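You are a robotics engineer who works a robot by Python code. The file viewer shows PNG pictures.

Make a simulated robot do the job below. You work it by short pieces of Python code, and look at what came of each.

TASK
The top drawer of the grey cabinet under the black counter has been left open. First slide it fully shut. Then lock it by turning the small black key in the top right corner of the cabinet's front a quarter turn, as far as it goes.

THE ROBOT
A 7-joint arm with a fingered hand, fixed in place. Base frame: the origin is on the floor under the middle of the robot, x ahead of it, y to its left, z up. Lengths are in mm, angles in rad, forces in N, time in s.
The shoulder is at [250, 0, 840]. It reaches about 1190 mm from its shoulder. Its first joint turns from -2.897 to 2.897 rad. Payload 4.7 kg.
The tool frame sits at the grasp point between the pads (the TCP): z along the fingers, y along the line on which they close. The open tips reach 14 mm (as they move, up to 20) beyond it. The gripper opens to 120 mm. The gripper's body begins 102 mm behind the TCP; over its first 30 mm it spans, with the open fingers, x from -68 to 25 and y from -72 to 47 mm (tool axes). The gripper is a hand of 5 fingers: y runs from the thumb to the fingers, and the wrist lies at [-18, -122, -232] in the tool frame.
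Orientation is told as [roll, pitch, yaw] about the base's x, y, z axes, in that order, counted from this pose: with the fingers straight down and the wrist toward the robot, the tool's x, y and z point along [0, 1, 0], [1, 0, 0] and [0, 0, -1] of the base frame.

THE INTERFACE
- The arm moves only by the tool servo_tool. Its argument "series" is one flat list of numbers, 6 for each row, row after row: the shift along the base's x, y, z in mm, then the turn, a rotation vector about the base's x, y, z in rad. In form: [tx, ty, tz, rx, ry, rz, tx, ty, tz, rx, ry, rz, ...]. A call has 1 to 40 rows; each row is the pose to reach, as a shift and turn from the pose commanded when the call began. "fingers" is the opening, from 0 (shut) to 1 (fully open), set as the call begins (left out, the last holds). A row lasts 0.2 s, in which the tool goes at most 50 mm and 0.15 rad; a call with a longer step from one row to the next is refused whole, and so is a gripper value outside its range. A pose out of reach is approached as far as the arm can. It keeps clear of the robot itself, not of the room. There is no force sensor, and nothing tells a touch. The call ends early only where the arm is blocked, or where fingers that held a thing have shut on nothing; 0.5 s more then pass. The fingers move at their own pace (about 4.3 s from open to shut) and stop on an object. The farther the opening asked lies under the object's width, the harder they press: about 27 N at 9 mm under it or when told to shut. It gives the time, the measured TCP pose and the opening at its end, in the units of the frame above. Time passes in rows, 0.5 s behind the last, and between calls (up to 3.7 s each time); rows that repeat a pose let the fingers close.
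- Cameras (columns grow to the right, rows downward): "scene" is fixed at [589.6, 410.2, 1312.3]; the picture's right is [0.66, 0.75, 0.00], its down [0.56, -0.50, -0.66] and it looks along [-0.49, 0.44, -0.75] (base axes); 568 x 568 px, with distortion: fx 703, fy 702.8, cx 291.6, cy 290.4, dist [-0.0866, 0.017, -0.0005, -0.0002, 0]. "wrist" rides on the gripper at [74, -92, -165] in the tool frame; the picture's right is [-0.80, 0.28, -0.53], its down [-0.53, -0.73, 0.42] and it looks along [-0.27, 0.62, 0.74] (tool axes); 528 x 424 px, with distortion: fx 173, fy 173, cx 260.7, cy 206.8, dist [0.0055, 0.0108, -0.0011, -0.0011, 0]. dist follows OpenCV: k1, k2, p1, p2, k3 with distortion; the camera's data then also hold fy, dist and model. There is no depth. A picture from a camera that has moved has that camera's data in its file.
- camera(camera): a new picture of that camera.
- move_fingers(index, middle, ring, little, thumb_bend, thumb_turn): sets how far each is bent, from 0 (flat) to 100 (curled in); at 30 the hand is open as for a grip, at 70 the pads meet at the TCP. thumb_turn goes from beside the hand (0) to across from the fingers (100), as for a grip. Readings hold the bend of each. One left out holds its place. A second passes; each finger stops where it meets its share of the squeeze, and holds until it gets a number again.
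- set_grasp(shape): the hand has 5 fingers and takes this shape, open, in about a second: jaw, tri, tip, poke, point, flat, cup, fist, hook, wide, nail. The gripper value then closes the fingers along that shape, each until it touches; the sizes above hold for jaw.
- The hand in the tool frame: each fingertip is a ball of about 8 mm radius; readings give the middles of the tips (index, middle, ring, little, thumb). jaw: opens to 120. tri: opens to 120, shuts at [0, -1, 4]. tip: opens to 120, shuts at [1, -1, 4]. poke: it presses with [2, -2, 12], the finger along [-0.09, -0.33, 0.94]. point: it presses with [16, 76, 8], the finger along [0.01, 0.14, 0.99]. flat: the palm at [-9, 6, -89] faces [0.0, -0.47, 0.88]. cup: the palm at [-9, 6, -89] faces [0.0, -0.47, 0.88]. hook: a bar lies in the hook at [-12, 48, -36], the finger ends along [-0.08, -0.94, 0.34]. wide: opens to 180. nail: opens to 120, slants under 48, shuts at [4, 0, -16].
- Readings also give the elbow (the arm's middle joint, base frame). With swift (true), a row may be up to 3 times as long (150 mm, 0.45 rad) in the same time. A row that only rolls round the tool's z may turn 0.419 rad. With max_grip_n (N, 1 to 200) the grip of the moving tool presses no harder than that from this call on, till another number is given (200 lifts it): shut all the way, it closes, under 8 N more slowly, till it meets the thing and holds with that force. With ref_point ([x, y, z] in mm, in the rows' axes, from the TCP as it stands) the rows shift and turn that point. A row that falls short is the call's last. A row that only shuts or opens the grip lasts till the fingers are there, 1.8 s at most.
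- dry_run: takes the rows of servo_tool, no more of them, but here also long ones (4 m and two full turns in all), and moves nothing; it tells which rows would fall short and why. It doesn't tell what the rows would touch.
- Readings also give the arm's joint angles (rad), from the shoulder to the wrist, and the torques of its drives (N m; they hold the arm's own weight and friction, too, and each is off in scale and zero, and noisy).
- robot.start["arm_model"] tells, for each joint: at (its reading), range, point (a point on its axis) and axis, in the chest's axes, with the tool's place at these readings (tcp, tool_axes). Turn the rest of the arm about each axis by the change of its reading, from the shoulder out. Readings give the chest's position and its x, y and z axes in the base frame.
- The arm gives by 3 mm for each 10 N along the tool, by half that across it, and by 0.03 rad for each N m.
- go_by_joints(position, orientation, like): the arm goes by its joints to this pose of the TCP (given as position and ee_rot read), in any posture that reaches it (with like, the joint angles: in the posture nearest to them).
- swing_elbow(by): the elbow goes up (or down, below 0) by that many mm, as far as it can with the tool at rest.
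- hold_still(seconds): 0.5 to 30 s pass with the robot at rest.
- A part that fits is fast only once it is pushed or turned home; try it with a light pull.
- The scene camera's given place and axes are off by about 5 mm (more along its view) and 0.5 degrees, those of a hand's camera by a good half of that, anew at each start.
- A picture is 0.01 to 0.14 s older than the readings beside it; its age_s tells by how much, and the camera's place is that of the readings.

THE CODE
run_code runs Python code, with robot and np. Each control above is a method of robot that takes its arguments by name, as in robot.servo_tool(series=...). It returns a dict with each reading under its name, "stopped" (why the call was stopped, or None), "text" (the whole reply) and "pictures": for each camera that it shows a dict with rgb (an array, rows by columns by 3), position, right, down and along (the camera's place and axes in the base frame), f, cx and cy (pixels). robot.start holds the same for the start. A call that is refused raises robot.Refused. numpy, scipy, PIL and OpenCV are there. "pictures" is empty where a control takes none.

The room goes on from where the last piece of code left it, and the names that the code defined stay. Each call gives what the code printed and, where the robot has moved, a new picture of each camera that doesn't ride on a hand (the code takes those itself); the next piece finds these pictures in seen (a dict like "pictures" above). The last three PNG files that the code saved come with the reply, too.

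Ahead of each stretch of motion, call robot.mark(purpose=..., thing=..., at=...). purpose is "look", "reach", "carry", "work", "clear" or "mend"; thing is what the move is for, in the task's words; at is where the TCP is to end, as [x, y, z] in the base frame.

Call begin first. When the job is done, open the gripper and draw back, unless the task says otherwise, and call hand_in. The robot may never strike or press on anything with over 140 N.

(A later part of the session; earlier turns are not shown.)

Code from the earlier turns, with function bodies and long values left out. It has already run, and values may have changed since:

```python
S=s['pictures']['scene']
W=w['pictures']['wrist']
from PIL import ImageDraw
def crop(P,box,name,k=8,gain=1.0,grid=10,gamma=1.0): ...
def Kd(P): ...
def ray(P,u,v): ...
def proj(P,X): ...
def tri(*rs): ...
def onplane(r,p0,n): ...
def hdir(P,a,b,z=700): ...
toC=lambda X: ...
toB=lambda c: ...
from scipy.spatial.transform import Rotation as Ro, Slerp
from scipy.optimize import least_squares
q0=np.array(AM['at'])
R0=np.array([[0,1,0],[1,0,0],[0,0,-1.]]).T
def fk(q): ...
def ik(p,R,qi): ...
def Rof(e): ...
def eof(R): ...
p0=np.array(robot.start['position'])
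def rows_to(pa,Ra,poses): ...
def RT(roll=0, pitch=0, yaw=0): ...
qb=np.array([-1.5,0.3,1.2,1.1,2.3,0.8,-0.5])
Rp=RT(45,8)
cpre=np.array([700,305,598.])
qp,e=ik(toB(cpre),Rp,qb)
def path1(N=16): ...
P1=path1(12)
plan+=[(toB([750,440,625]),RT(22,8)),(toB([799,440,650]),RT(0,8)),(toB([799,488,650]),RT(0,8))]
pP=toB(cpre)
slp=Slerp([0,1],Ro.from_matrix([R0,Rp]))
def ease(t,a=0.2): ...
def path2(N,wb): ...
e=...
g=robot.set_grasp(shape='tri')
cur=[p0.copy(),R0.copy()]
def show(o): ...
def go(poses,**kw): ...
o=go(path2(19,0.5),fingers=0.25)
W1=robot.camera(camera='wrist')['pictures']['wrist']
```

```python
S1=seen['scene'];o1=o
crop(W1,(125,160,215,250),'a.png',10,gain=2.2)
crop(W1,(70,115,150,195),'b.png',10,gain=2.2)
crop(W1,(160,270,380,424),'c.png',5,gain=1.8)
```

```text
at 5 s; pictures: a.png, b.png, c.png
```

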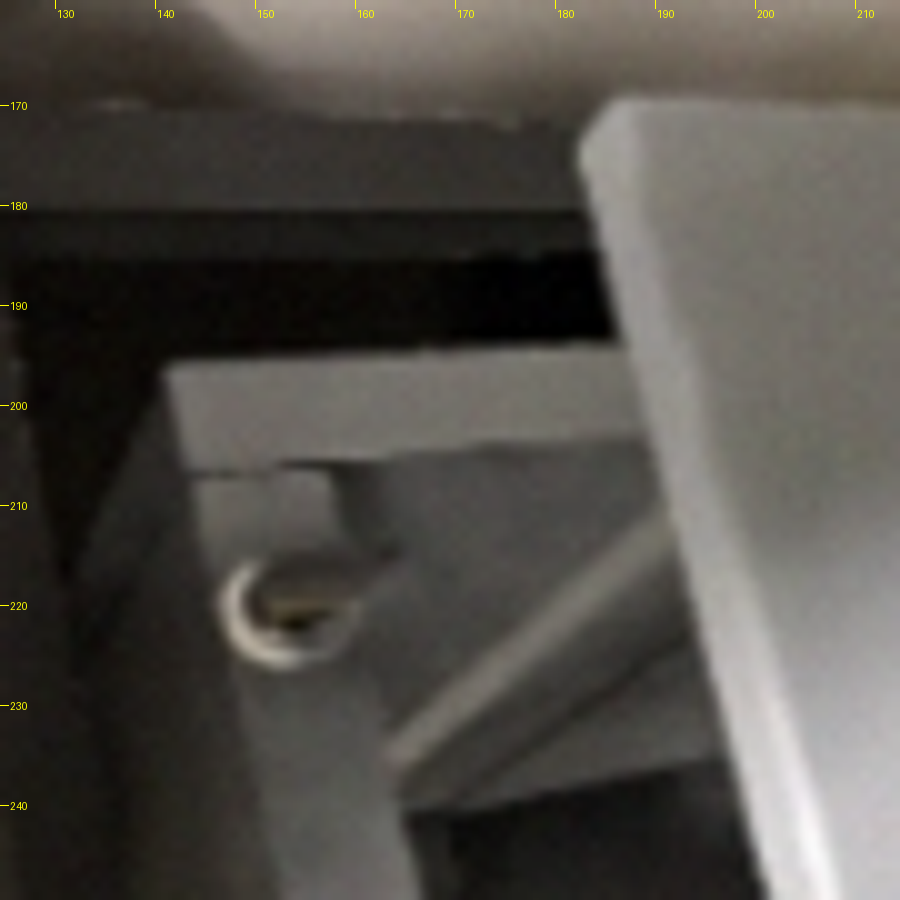

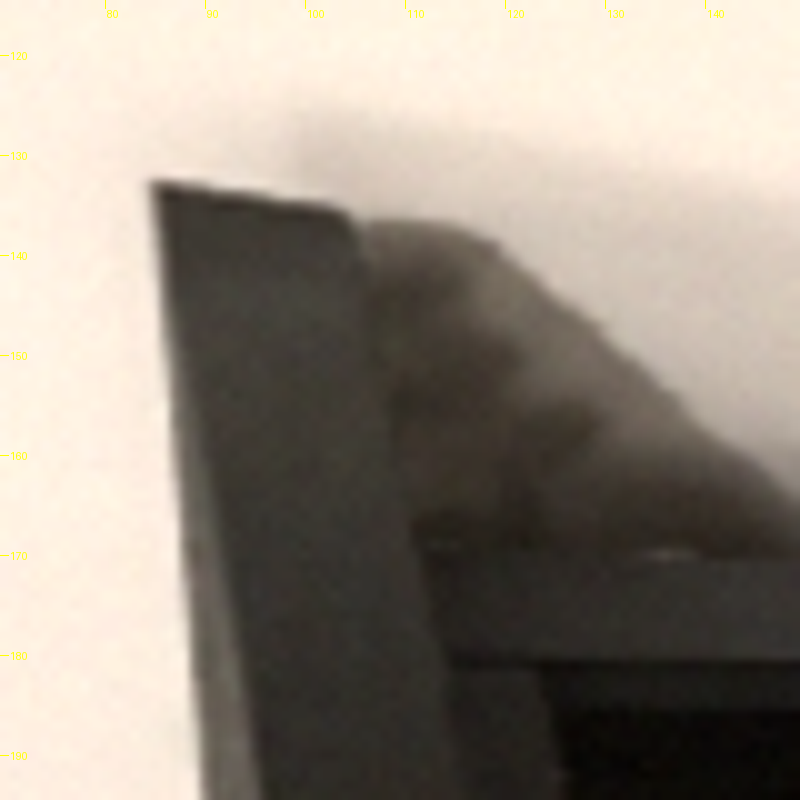

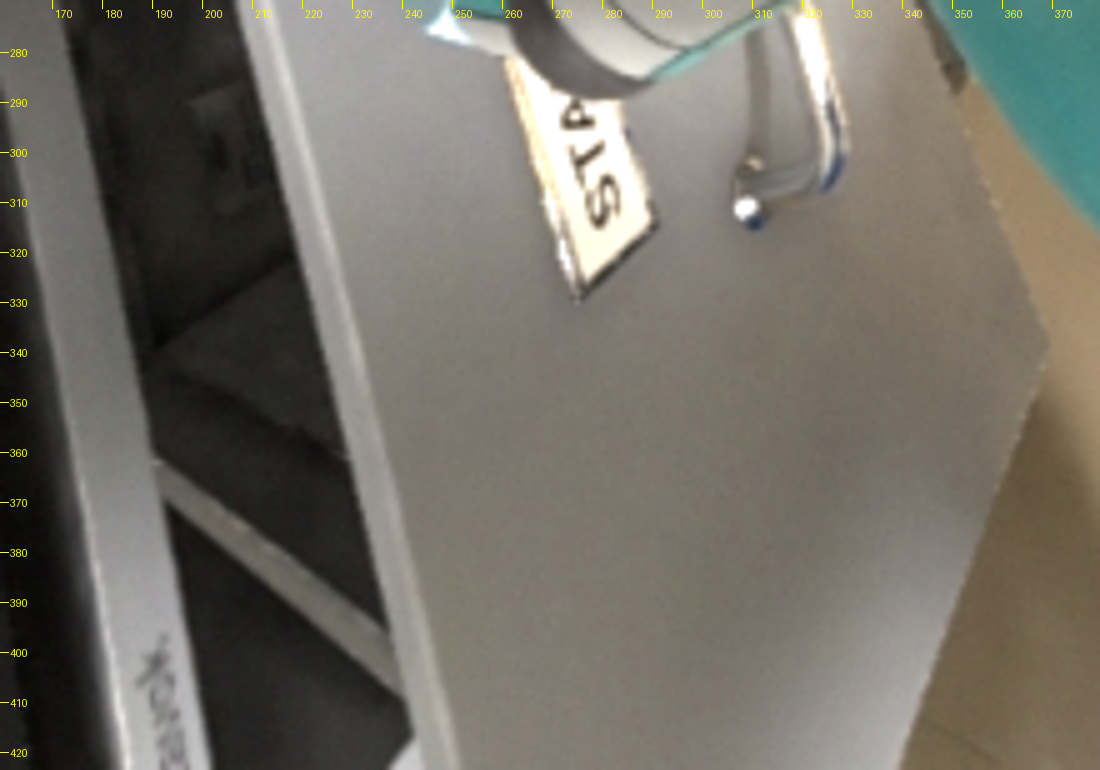

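```python
pts={'lock':((389,258.7),(153.5,220)),'railcorner':((409.5,263),(157.3,206.3)),'drTR':((414.3,358.5),(187.5,169.2)),
'cntTop':((513.7,244.7),(84.5,132.5)),'cntBot':((510.5,257),(104.3,135.3)),'labTL':((216,381),(275,330)),'hL':((211.5,415),(310,308)),'BL':((130,462),(369.5,339)),'k':((169.5,252),(193,396.5))}
for k,(a,b) in pts.items():
    Xk,e=tri(ray(S,*a),ray(W1,*b)); print(k,toC(Xk),e)
for k,a,b in (('labTL',(12.5,315),(275,330)),('hL',(35,321.3),(310,308)),('BL',(63.5,384),(369.5,339))):
    Xk,e=tri(ray(W,*a),ray(W1,*b)); print('WW',k,toC(Xk),e)
print(toC(W1['position']))
def tipsB(o): 
    R=Rof(o['ee_rot']);return np.array(o['position'])+np.array(o['fingertips'])@R.T
def overlay(P,box,name,Xs,k=8,rad=0,**kw):
    im=crop(P,box,name,k,**kw);d=ImageDraw.Draw(im)
    for Xx,(u,v) in zip(np.atleast_2d(Xs),proj(P,Xs)):
        x=(u-box[0]+.5)*k;y=(v-box[1]+.5)*k
        d.ellipse([x-2,y-2,x+2,y+2],fill=(255,0,0))
        if rad:
            rr=rad*P['f']/((Xx-P['position'])@P['along'])*k; d.ellipse([x-rr,y-rr,x+rr,y+rr],outline=(255,0,0))
    im.save(name)
overlay(S1,(265,370,365,470),'a.png',tipsB(o1)[[0,1,4]],rad=8,gain=1.4)
overlay(W1,(220,190,320,290),'b.png',tipsB(o1)[[0,1,4]],rad=8,gain=1.8)
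```

```text
lock [799.203 509.411 648.362] [0.3, 0.3]
railcorner [827.64  515.315 635.777] [0.0, 0.0]
drTR [825.665 363.75  629.835] [0.0, 0.0]
cntTop [940.069 471.112 720.397] [0.5, 0.5]
cntBot [941.263 471.821 698.614] [0.4, 0.4]
labTL [583.698 358.751 570.312] [0.1, 0.1]
hL [570.268 359.657 485.135] [0.0, 0.0]
BL [428.143 363.633 325.04 ] [0.1, 0.1]
k [507.82  513.035 641.527] [0.2, 0.2]
WW labTL [583.142 357.227 570.488] [1.4, 1.4]
WW hL [569.497 359.141 484.682] [0.9, 0.9]
WW BL [427.801 361.744 325.752] [1.8, 1.8]
[703.088 152.262 731.7  ]
at 5 s; pictures: a.png, b.png
```

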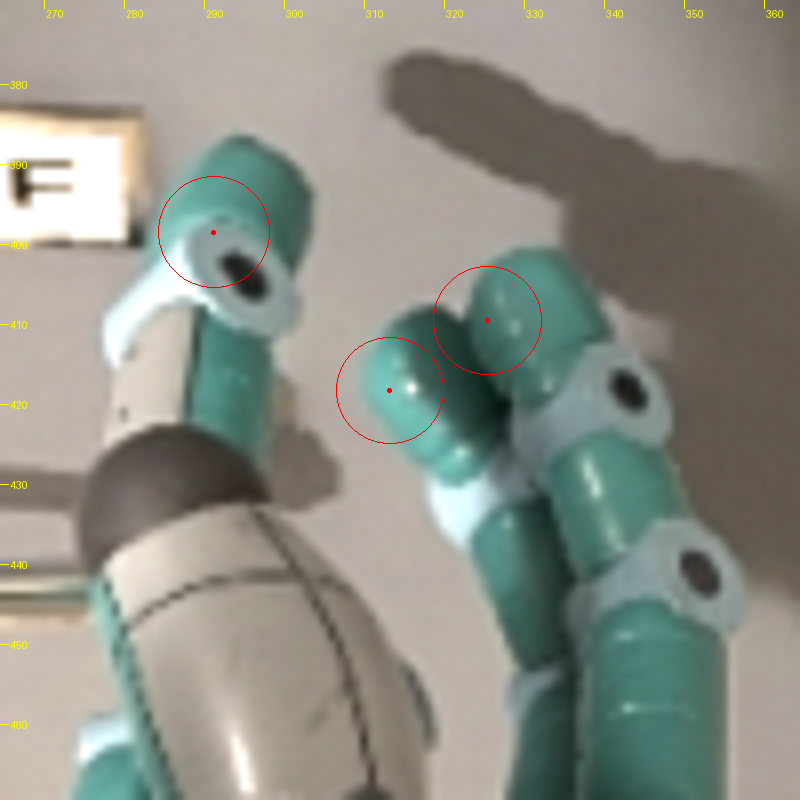

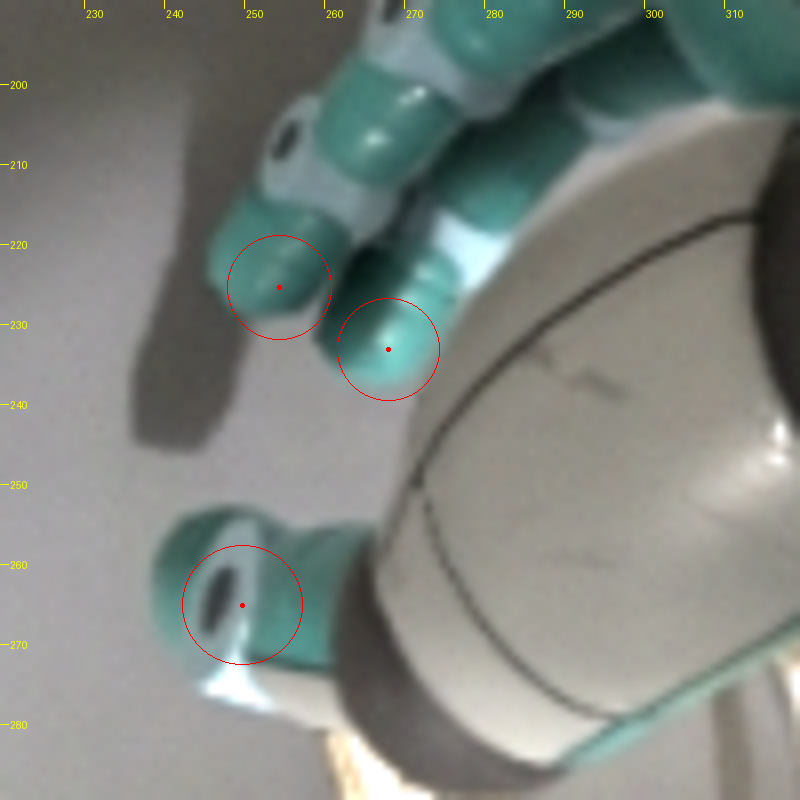

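```python
robot.mark(purpose='work',thing='top drawer of the grey cabinet',at=[float(v) for v in toB([700,501,598])])
ns=[317,331,341,348,356,367,381,396,411,426,441,455,467,477,485,491,496,499,501]
o=go([(toB([700,n,598]),Rp) for n in ns]);o2=o
W2=robot.camera(camera='wrist')['pictures']['wrist'];S2=robot.camera(camera='scene')['pictures']['scene']
crop(W2,(0,0,528,424),'w1.png',2,gain=1.4,grid=50)
crop(S2,(270,225,450,365),'a.png',6,gain=1.6)
crop(S2,(70,225,200,365),'b.png',6,gain=1.4)
```

```text
t 9.7 stopped None C [701.212 488.308 595.7  ] cmd [700. 501. 598.] rot err(C,deg) [ 0.197  0.549 -0.605]
 width 29.3 bend [63.0, 60.0, 95.0, 96.0, 61.0, 100.0] 
 tips [[10.1, 19.8, 4.5], [-9.9, 22.9, 3.2], [-29.7, -9.5, -66.3], [-43.9, -9.6, -74.1], [0.4, -24.4, 4.2]] 
 q [-1.567, 0.452, 1.059, 1.051, 2.461, 0.532, -0.525] 
 tq [-15.37, -37.42, -34.63, -19.51, -0.47, 4.76, -0.48]
 tipsC [[721.8, 494.0, 588.2], [710.0, 490.1, 572.2], [679.4, 418.8, 588.1], [670.0, 409.2, 579.1], [684.0, 492.6, 613.0]]
at 10 s; pictures: scene, w1.png, a.png, b.png
```

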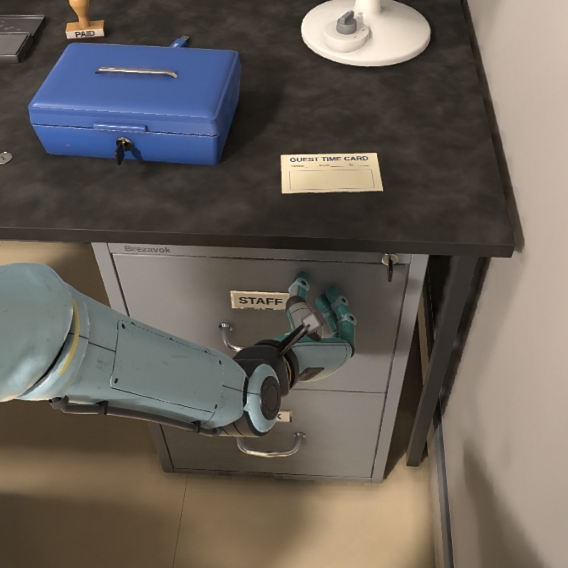

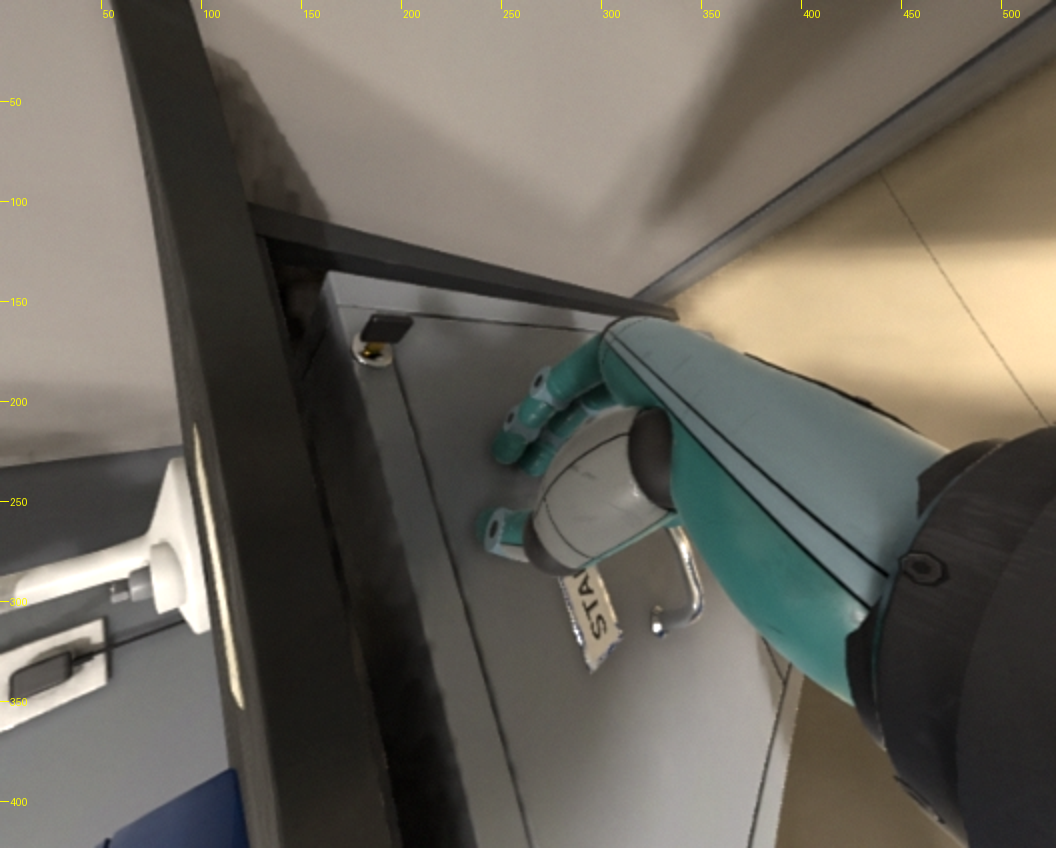

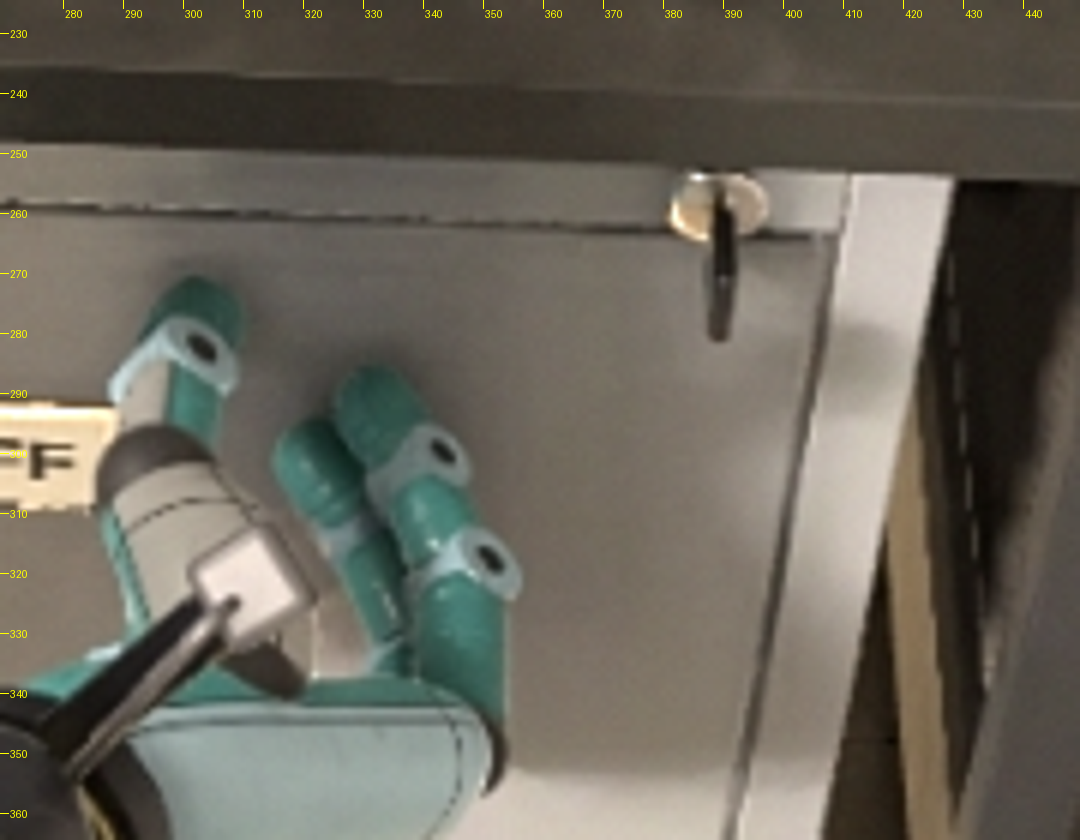

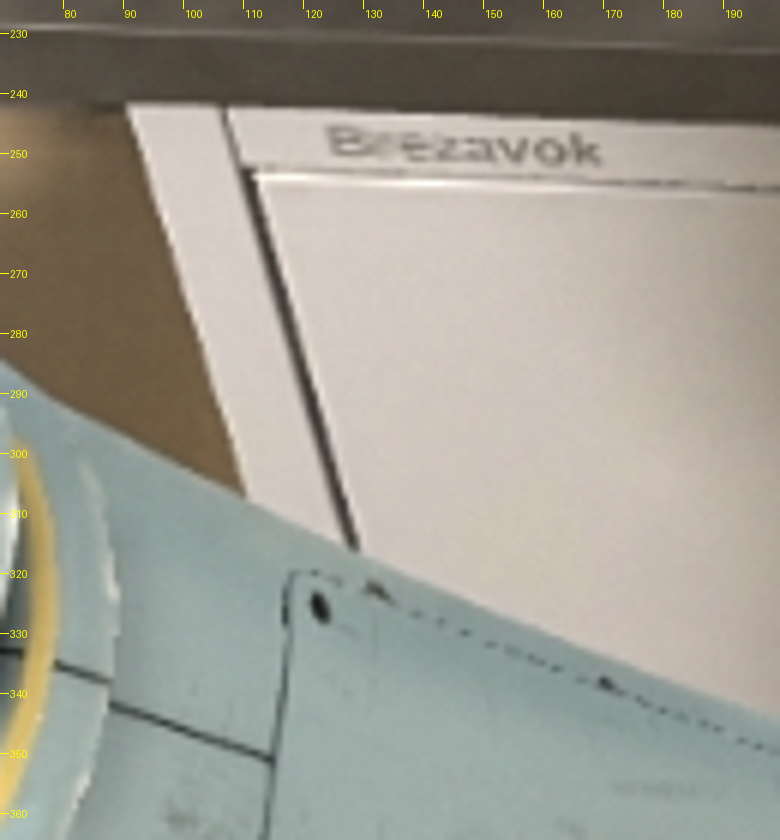

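```python
ck=np.array([795,438,648.])
def bez(cs,t):
    cs=[np.array(c,float) for c in cs]
    while len(cs)>1: cs=[a+(b-a)*t for a,b in zip(cs[:-1],cs[1:])]
    return cs[0]
P3=[]
N=13
for t in np.linspace(0,1,N+1)[1:]:
    s=min(1,ease(t)); u=np.clip((s-0.12)/0.88,0,1); u=0.5*u+0.5*u*u*(3-2*u)
    P3.append((toB(bez([[700,501,598],[700,432,598],[740,432,620],ck],s)),RT(45*(1-u),8-2*u)))
d=robot.dry_run(series=rows_to(cur[0],cur[1],P3))['text'];print(d)
if d.startswith('every'):
    robot.mark(purpose='reach',thing='small black key',at=[float(v) for v in toB(ck)])
    o3=go(P3)
    W3=robot.camera(camera='wrist')['pictures']['wrist'];S3=robot.camera(camera='scene')['pictures']['scene']
    crop(W3,(0,0,528,424),'w1.png',2,gain=1.4,grid=50)
    overlay(S3,(345,240,445,350),'a.png',tipsB(o3)[[0,1,4]],rad=8,gain=1.6)
    overlay(W3,(190,195,300,295),'b.png',tipsB(o3)[[0,1,4]],rad=8,gain=1.8,k=9)
```

```text
every row is in reach
fingertips at the last pose, as now bent (base frame): [[255.0, 892.0, 659.0], [258.0, 893.0, 639.0], [287.0, 820.0, 627.0], [293.0, 812.0, 613.0], [224.0, 860.0, 650.0]]
t 12.7 stopped None C [794.542 438.278 648.6  ] cmd [795. 438. 648.] rot err(C,deg) [-0.062  0.114  0.279]
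 width 29.2 bend [60.0, 60.0, 95.0, 96.0, 60.0, 100.0] 
 tips [[10.1, 23.1, 5.0], [-9.9, 22.9, 3.2], [-29.7, -9.5, -66.3], [-43.9, -9.6, -74.1], [-0.8, -23.8, 4.1]] 
 q [-1.449, 0.449, 1.265, 0.805, 2.793, 0.888, -1.431] 
 tq [0.95, -34.35, -26.73, -12.67, 0.69, 1.97, -0.12]
 tipsC [[817.6, 444.4, 658.1], [817.4, 440.5, 638.4], [785.3, 369.2, 626.1], [785.3, 359.9, 612.8], [770.7, 442.2, 647.4]]
at 13 s; pictures: scene, w1.png, a.png, b.png
```

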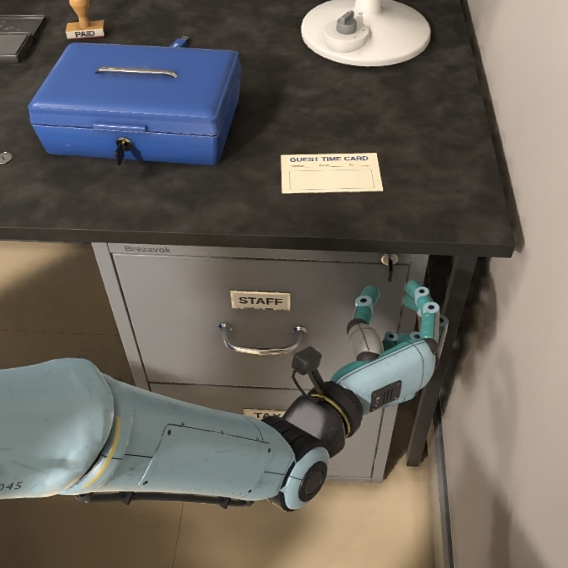

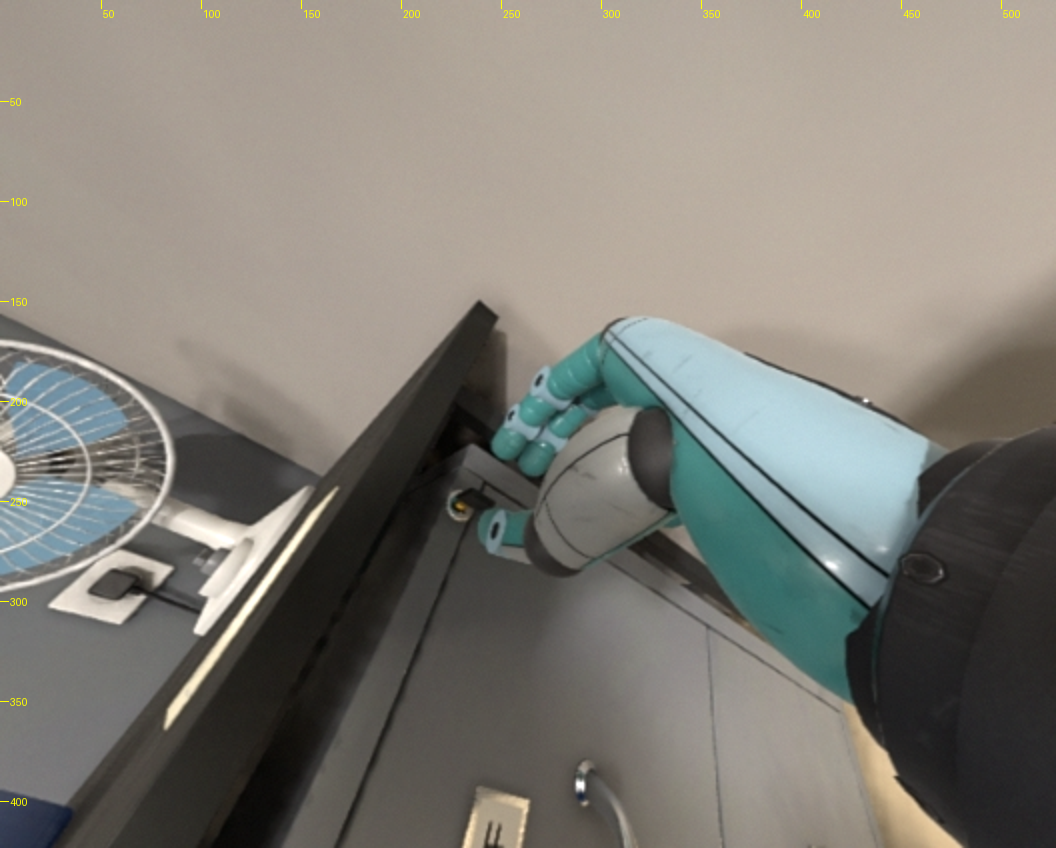

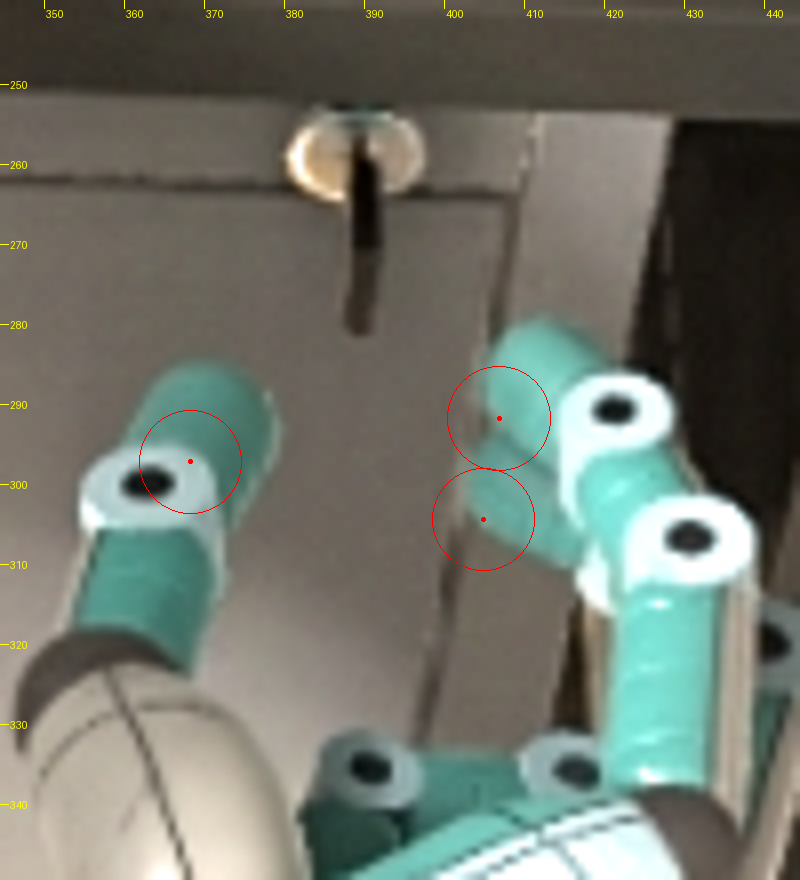

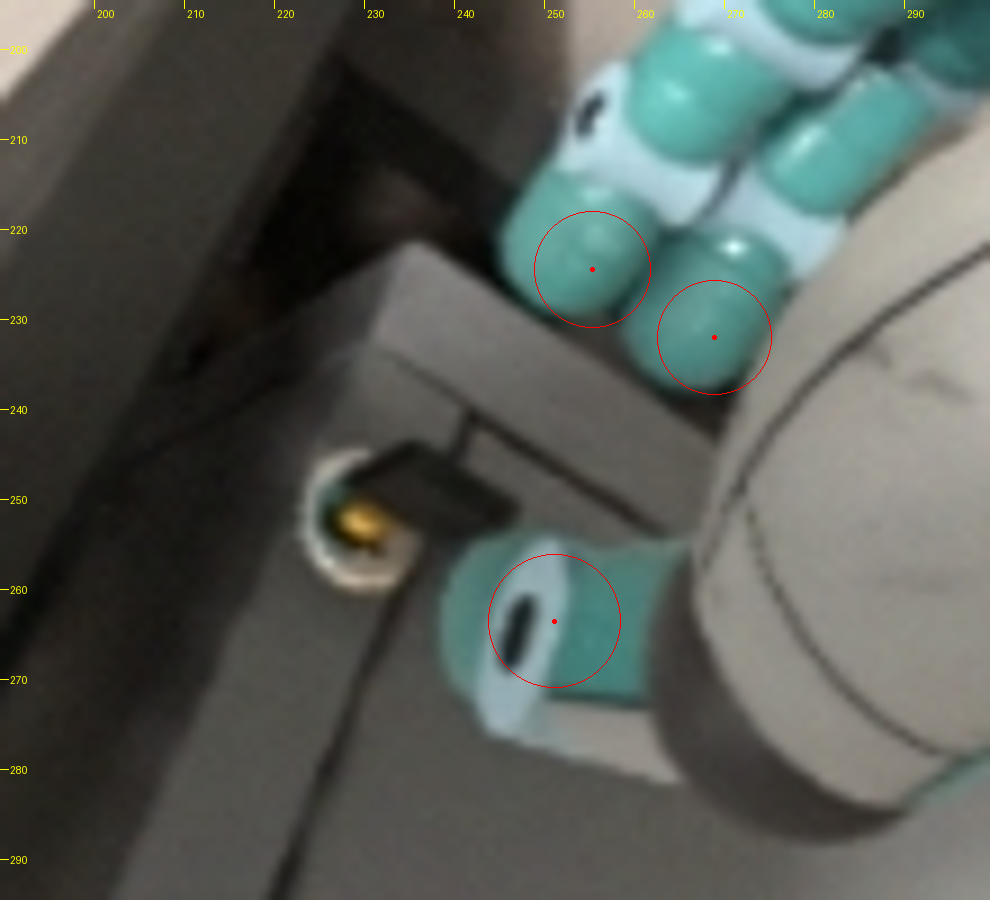

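```python
def avg(cam,n=6):
    Ps=[robot.camera(camera=cam)['pictures'][cam] for _ in range(n)]
    P=dict(Ps[0]);P['rgb']=np.mean([p['rgb'] for p in Ps],0);return P
W3=avg('wrist');S3=avg('scene',4)
crop(W2,(155,125,225,195),'a.png',14,gain=1.5,gamma=0.75,grid=5)
crop(W3,(210,210,280,280),'b.png',14,gain=1.5,gamma=0.75,grid=5)
crop(S3,(352,245,432,315),'c.png',13,gain=1.2,gamma=0.8,grid=5)
for P,o in ((W,robot.start),(W1,o1),(W2,o2),(W3,o3)):
    R=Rof(o['ee_rot']);print(R.T@(P['position']-np.array(o['position'])),R.T@P['along'],R.T@P['right'],o['ee_rot'])
```

```text
[  73.2  -93.6 -165.5] [-0.268  0.621  0.737] [-0.803  0.278 -0.527] [0.0, 0.0, 0.0]
[  72.583  -90.776 -165.856] [-0.264  0.623  0.736] [-0.803  0.28  -0.526] [1.425, 0.787, 0.794]
[  72.433  -93.547 -163.174] [-0.264  0.623  0.737] [-0.804  0.28  -0.525] [1.436, 0.795, 0.787]
[  73.919  -92.908 -165.807] [-0.268  0.623  0.735] [-0.804  0.276 -0.527] [1.465, 0.002, 0.799]
at 13 s; pictures: a.png, b.png, c.png
```

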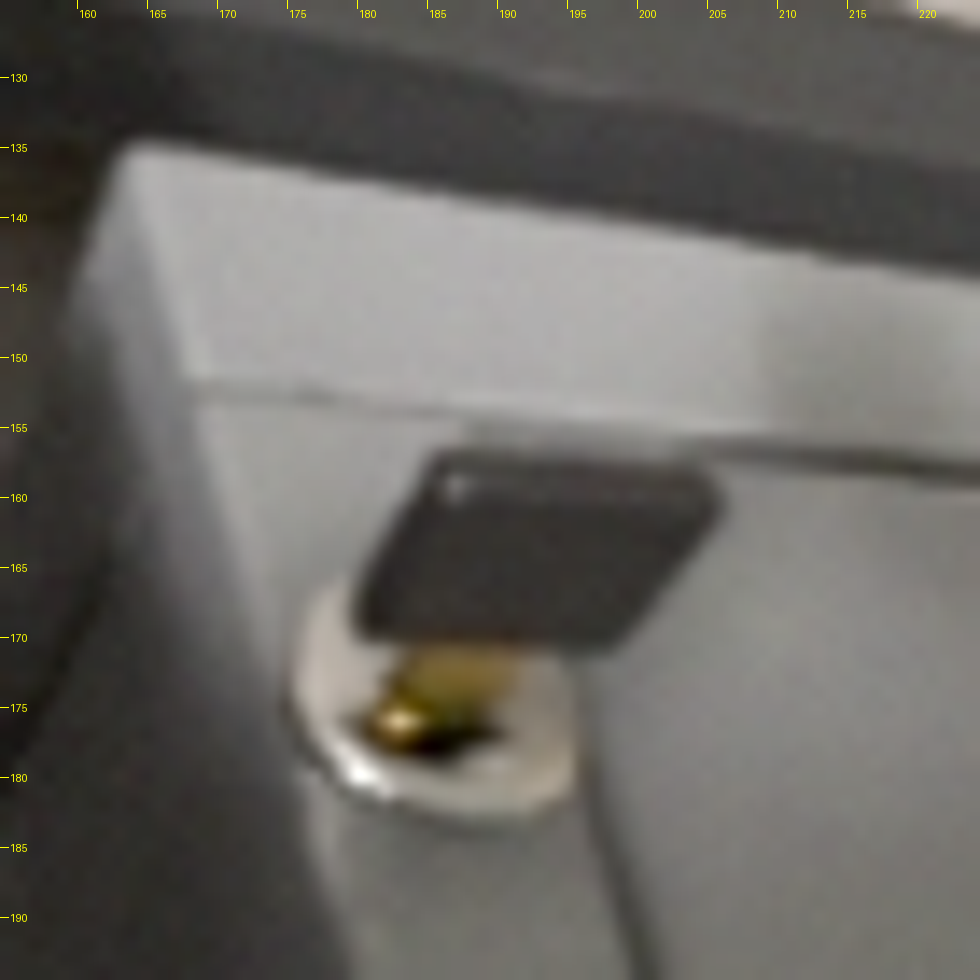

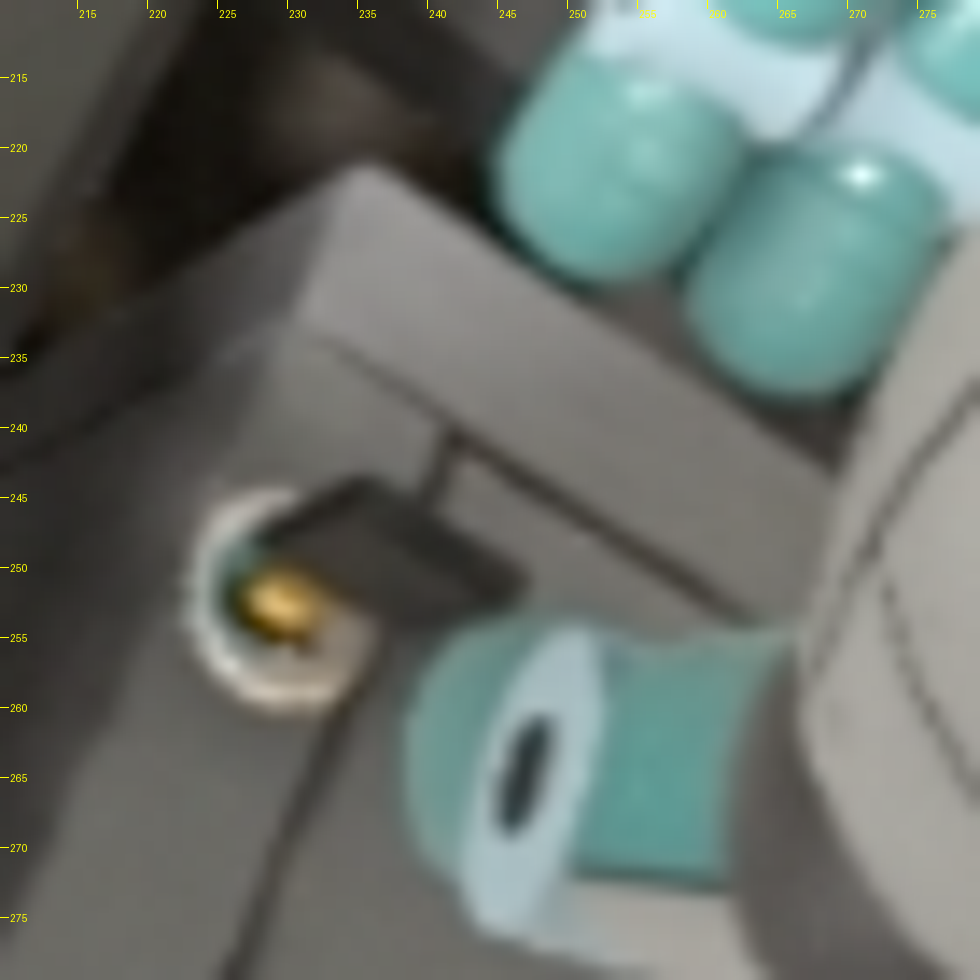

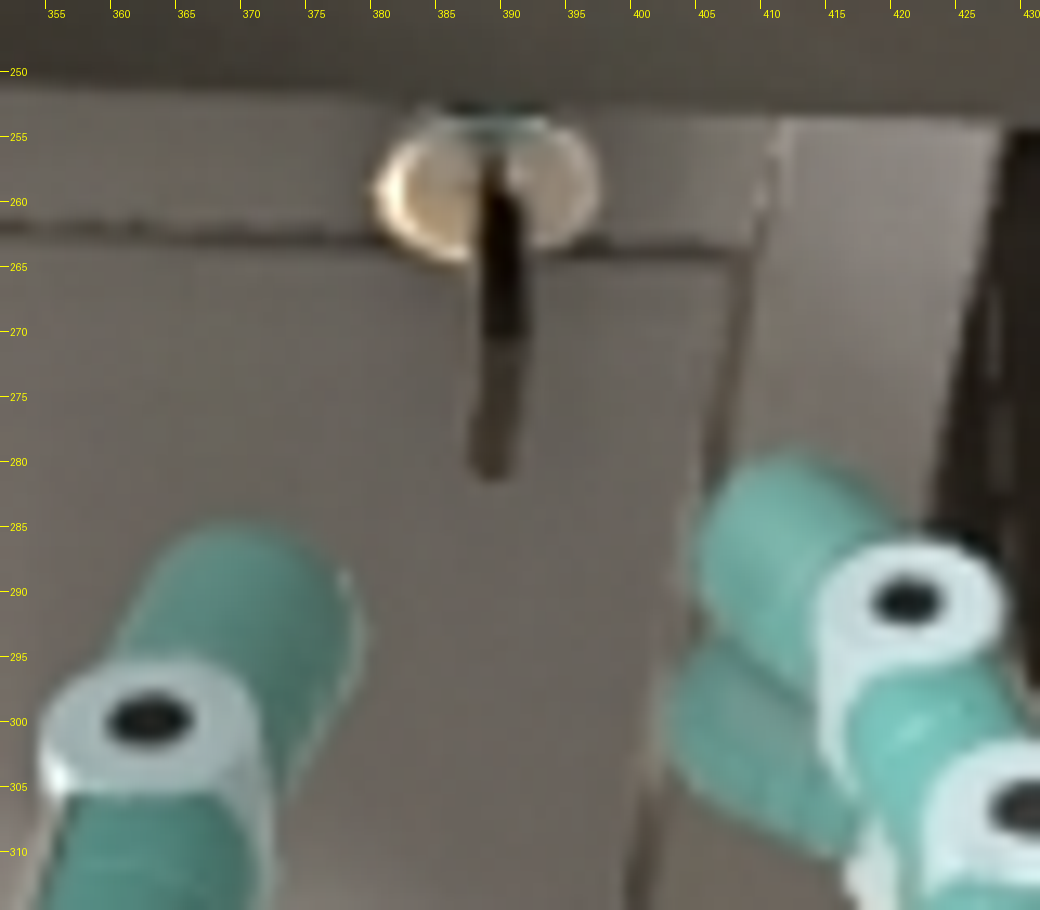

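```python
crop(W2,(265,270,405,360),'a.png',8,gain=1.8)
crop(W3,(220,290,430,424),'b.png',5,gain=1.8)
crop(S3,(205,280,405,410),'c.png',5,gain=1.4)
```

```text
at 13 s; pictures: a.png, b.png, c.png
```

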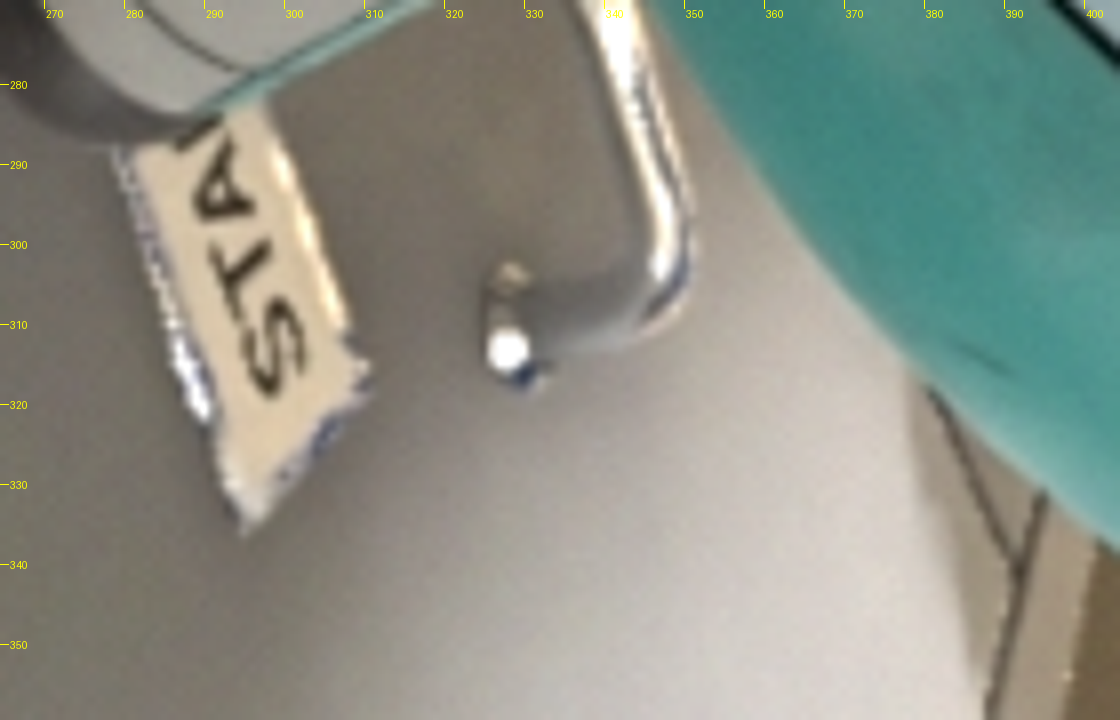

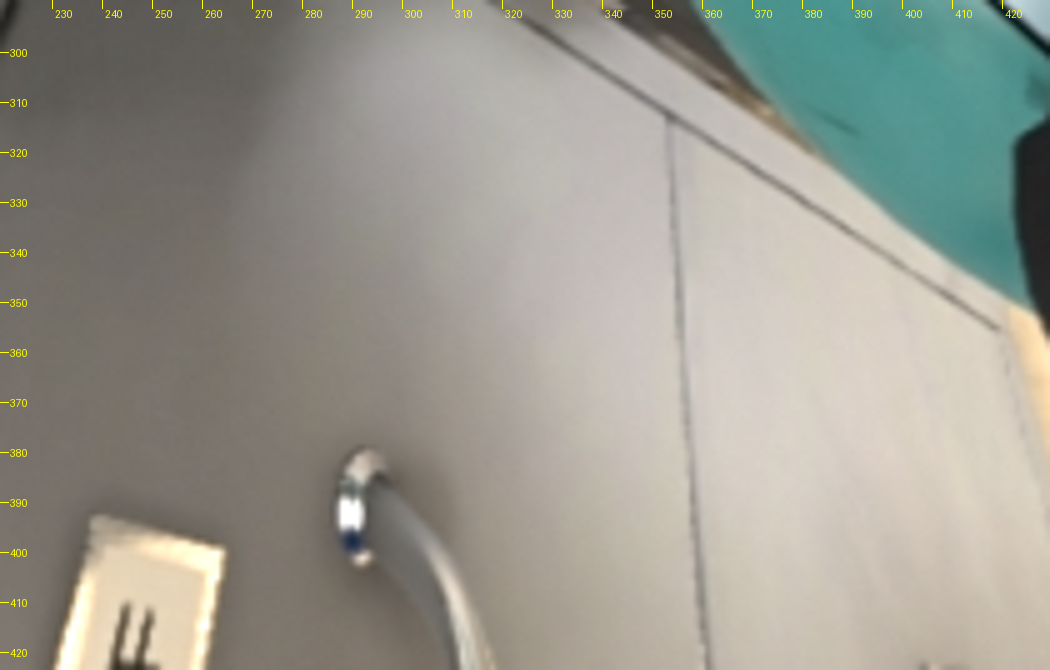

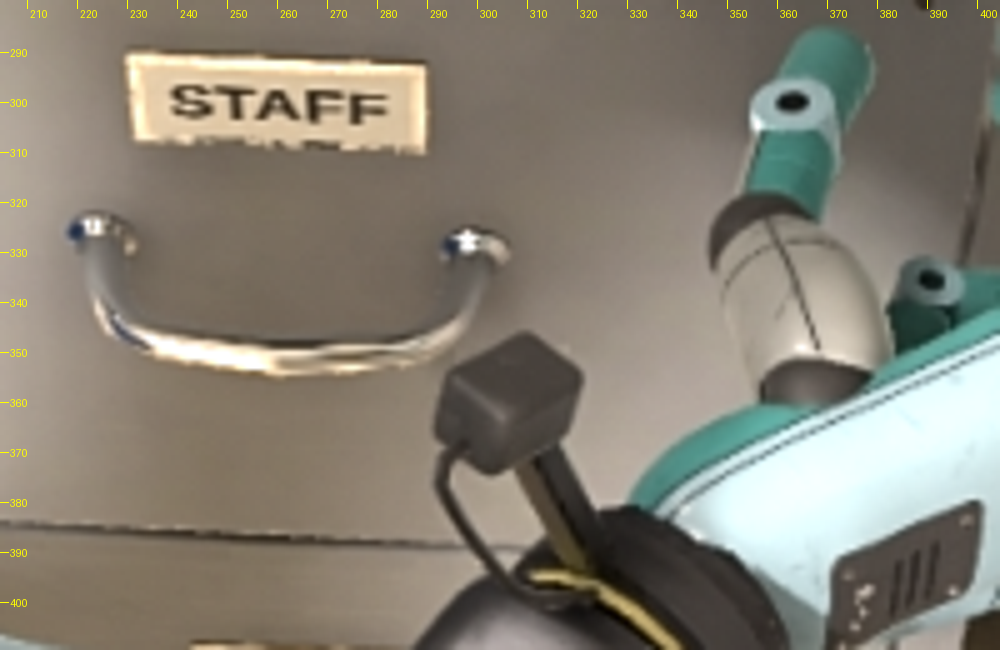

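```python
cams={'S':S,'W0':W,'W1':W1,'W2':W2,'W3':W3}
obs={
'lock':{'S':(388.9,259),'W1':(153.5,220),'W2':(185.7,173.5),'W3':(229.8,252)},
'kOT':{'S':(390.4,270.2),'W2':(185.5,157.8),'W3':(235.8,244.5)},
'kOB':{'S':(389.1,281.7),'W2':(206.8,159),'W3':(247,251.5)},
'kIT':{'S':(390,258.8),'W2':(179,169),'W3':(227.2,248.7)},
'gap':{'S':(408.8,264),'W2':(188,154.7),'W3':(242,240.5)},
'cabTR':{'W1':(140.7,195.7),'W2':(163.5,134.5),'W3':(235.2,220.6)},
'cntTop':{'S':(513.7,244.7),'W1':(84.5,132.5),'W3':(239,149.3)},
'cntBot':{'S':(510.5,257),'W1':(104.3,135.3),'W3':(249,158)},
'labTL':{'S':(229.3,290.2),'W2':(295,336)},'labTR':{'S':(290,292.3),'W3':(237.8,392.5)},'labBR':{'S':(289.7,310.3),'W3':(264.8,399.3)},
'hL':{'S':(225,326.5),'W2':(329,310.3)},'hR':{'S':(299.7,329.5),'W3':(292.3,391)},
'o_labTL':{'S':(216,381),'W0':(12.5,315),'W1':(275,330)},'o_hL':{'S':(211.5,415),'W0':(35,321.3),'W1':(310,308)},
'o_BL':{'S':(130,462),'W0':(63.5,384),'W1':(369.5,339)},'o_hR':{'S':(294,419),'W0':(34.5,263.5)},'o_TR':{'S':(414.3,358.5),'W1':(187.5,169.2)},
}
tipobs=[(o3,'S',[(412,286.8),(409.7,300.5),(370.5,293.3)]),(o1,'S',[(330.5,407),(317.5,415.5),(294.5,395)]),(o2,'S',[(332,292),(322,301),(301.5,279)]),
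(o3,'W3',[(252.7,222.2),(266.3,230),(248,263)]),(o1,'W1',[(252.7,221.8),(266.3,230),(248,263)])]
names=list(obs)
def adj(P,d):
    R=np.array([P['right'],P['down'],P['along']]).T; Q=dict(P)
    Q['position']=P['position']+R@d[:3]; R2=R@Ro.from_rotvec(np.radians(d[3:6])).as_matrix()
    Q['right'],Q['down'],Q['along']=R2.T; return Q
def getc(x):
    c={'S':adj(S,x[:6])}
    for i in range(4): c['W%d'%i]=adj(cams['W%d'%i],x[6:12]+x[12+6*i:18+6*i])
    return c
def res(x,wt):
    c=getc(x);r=list(x[:6]/[4,4,7,.4,.4,.4])+list(x[6:12]/[2,2,3,.25,.25,.25])+list(x[12:36]/np.tile([.8,.8,.8,.13,.13,.13],4))
    for i,k in enumerate(names):
        for cn,uv in obs[k].items(): r+=list((proj(c[cn],x[36+3*i:39+3*i])[0]-uv)/0.6)
    for o,cn,uv in tipobs: r+=list(wt*(proj(c[cn],tipsB(o)[[0,1,4]])-uv).ravel()/1.5)
    return np.array(r)
x0=np.r_[np.zeros(36),np.concatenate([tri(*[ray(cams[c],*uv) for c,uv in obs[k].items()])[0] for k in names])]
for wt in (0,1):
    sol=least_squares(res,x0,args=(wt,));x=sol.x;print('cost',sol.cost,x[:12])
    for i,k in enumerate(names): print('  ',k,toC(x[36+3*i:39+3*i]).round(1))
CAL=x.copy()
```

```text
cost 9.851013969981523 [-0.412  0.689  3.592 -0.113 -0.167  0.178  1.823  0.432 -0.649 -0.075
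 -0.069 -0.063]
   lock [795.1 503.5 649.5]
   kOT [795.4 474.7 658.5]
   kOB [795.2 473.4 638.6]
   kIT [794.9 495.1 658.7]
   gap [822.2 506.9 638.3]
   cabTR [846.6 509.2 659.7]
   cntTop [934.9 466.  720.7]
   cntBot [936.  466.6 699.2]
   labTL [580.7 509.5 569. ]
   labTR [665.6 504.6 574.6]
   labBR [665.3 508.5 531. ]
   hL [568.2 509.6 485.9]
   hR [679.1 508.5 486.6]
   o_labTL [580.8 357.5 569.1]
   o_hL [566.8 359.8 482.1]
   o_BL [424.6 362.3 323.2]
   o_hR [678.7 358.5 482.6]
   o_TR [821.6 359.5 631.2]
cost 15.86776252572798 [-1.137  1.872  7.292 -0.152 -0.173  0.325  2.731  0.962 -0.869 -0.123
  0.088  0.069]
   lock [793.8 501.1 648.6]
   kOT [794.1 472.5 657.6]
   kOB [793.9 471.2 637.9]
   kIT [793.6 492.8 657.7]
   gap [820.9 504.6 637.3]
   cabTR [844.9 506.7 658.6]
   cntTop [933.1 463.9 719. ]
   cntBot [934.1 464.5 697.6]
   labTL [580.5 507.4 569.1]
   labTR [665.1 501.9 574.9]
   labBR [664.6 505.6 531.9]
   hL [568.  507.1 486.7]
   hR [678.3 504.3 489.1]
   o_labTL [580.4 355.5 570.2]
   o_hL [566.4 357.4 484.3]
   o_BL [425.  359.8 327.4]
   o_hR [677.6 355.6 485.2]
   o_TR [819.9 357.7 630.6]
at 13 s; pictures: none, as the robot has not moved
```

```python
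cg=np.array([794.6,480.5,648.5]);Rk=RT(0,6)
robot.mark(purpose='reach',thing='small black key',at=[float(v) for v in toB(cg)])
o4=go([(toB(ck+(cg-ck)*s),Rk) for s in (0.12,0.35,0.6,0.8,0.93,1)],fingers=0.17)
def looks(o,tips=True):
    Wn=avg('wrist',3);Sn=avg('scene',3)
    crop(Sn,(350,240,430,320),'a.png',11,gain=1.2,gamma=0.8,grid=5)
    crop(Wn,(215,205,295,285),'b.png',11,gain=1.5,gamma=0.75,grid=5)
    return Sn,Wn
S4,W4=looks(o4)
```

```text
t 14.5 stopped None C [794.07  481.417 649.2  ] cmd [794.6 480.5 648.5] rot err(C,deg) [-0.005  0.229  0.107]
 width 19.3 bend [63.0, 63.0, 95.0, 96.0, 64.0, 100.0] 
 tips [[10.1, 18.6, 4.9], [-10.2, 18.9, 5.0], [-29.8, -8.3, -66.1], [-42.9, -9.4, -72.7], [-0.4, -20.0, 3.9]] 
 q [-1.504, 0.517, 1.215, 0.745, 2.852, 0.838, -1.456] 
 tq [0.71, -35.75, -27.41, -12.63, 0.62, 2.07, -0.09]
 tipsC [[812.7, 487.4, 658.7], [812.9, 485.4, 638.5], [785.8, 412.5, 626.5], [784.7, 404.6, 614.2], [774.1, 485.2, 648.5]]
at 14 s; pictures: scene, a.png, b.png
```

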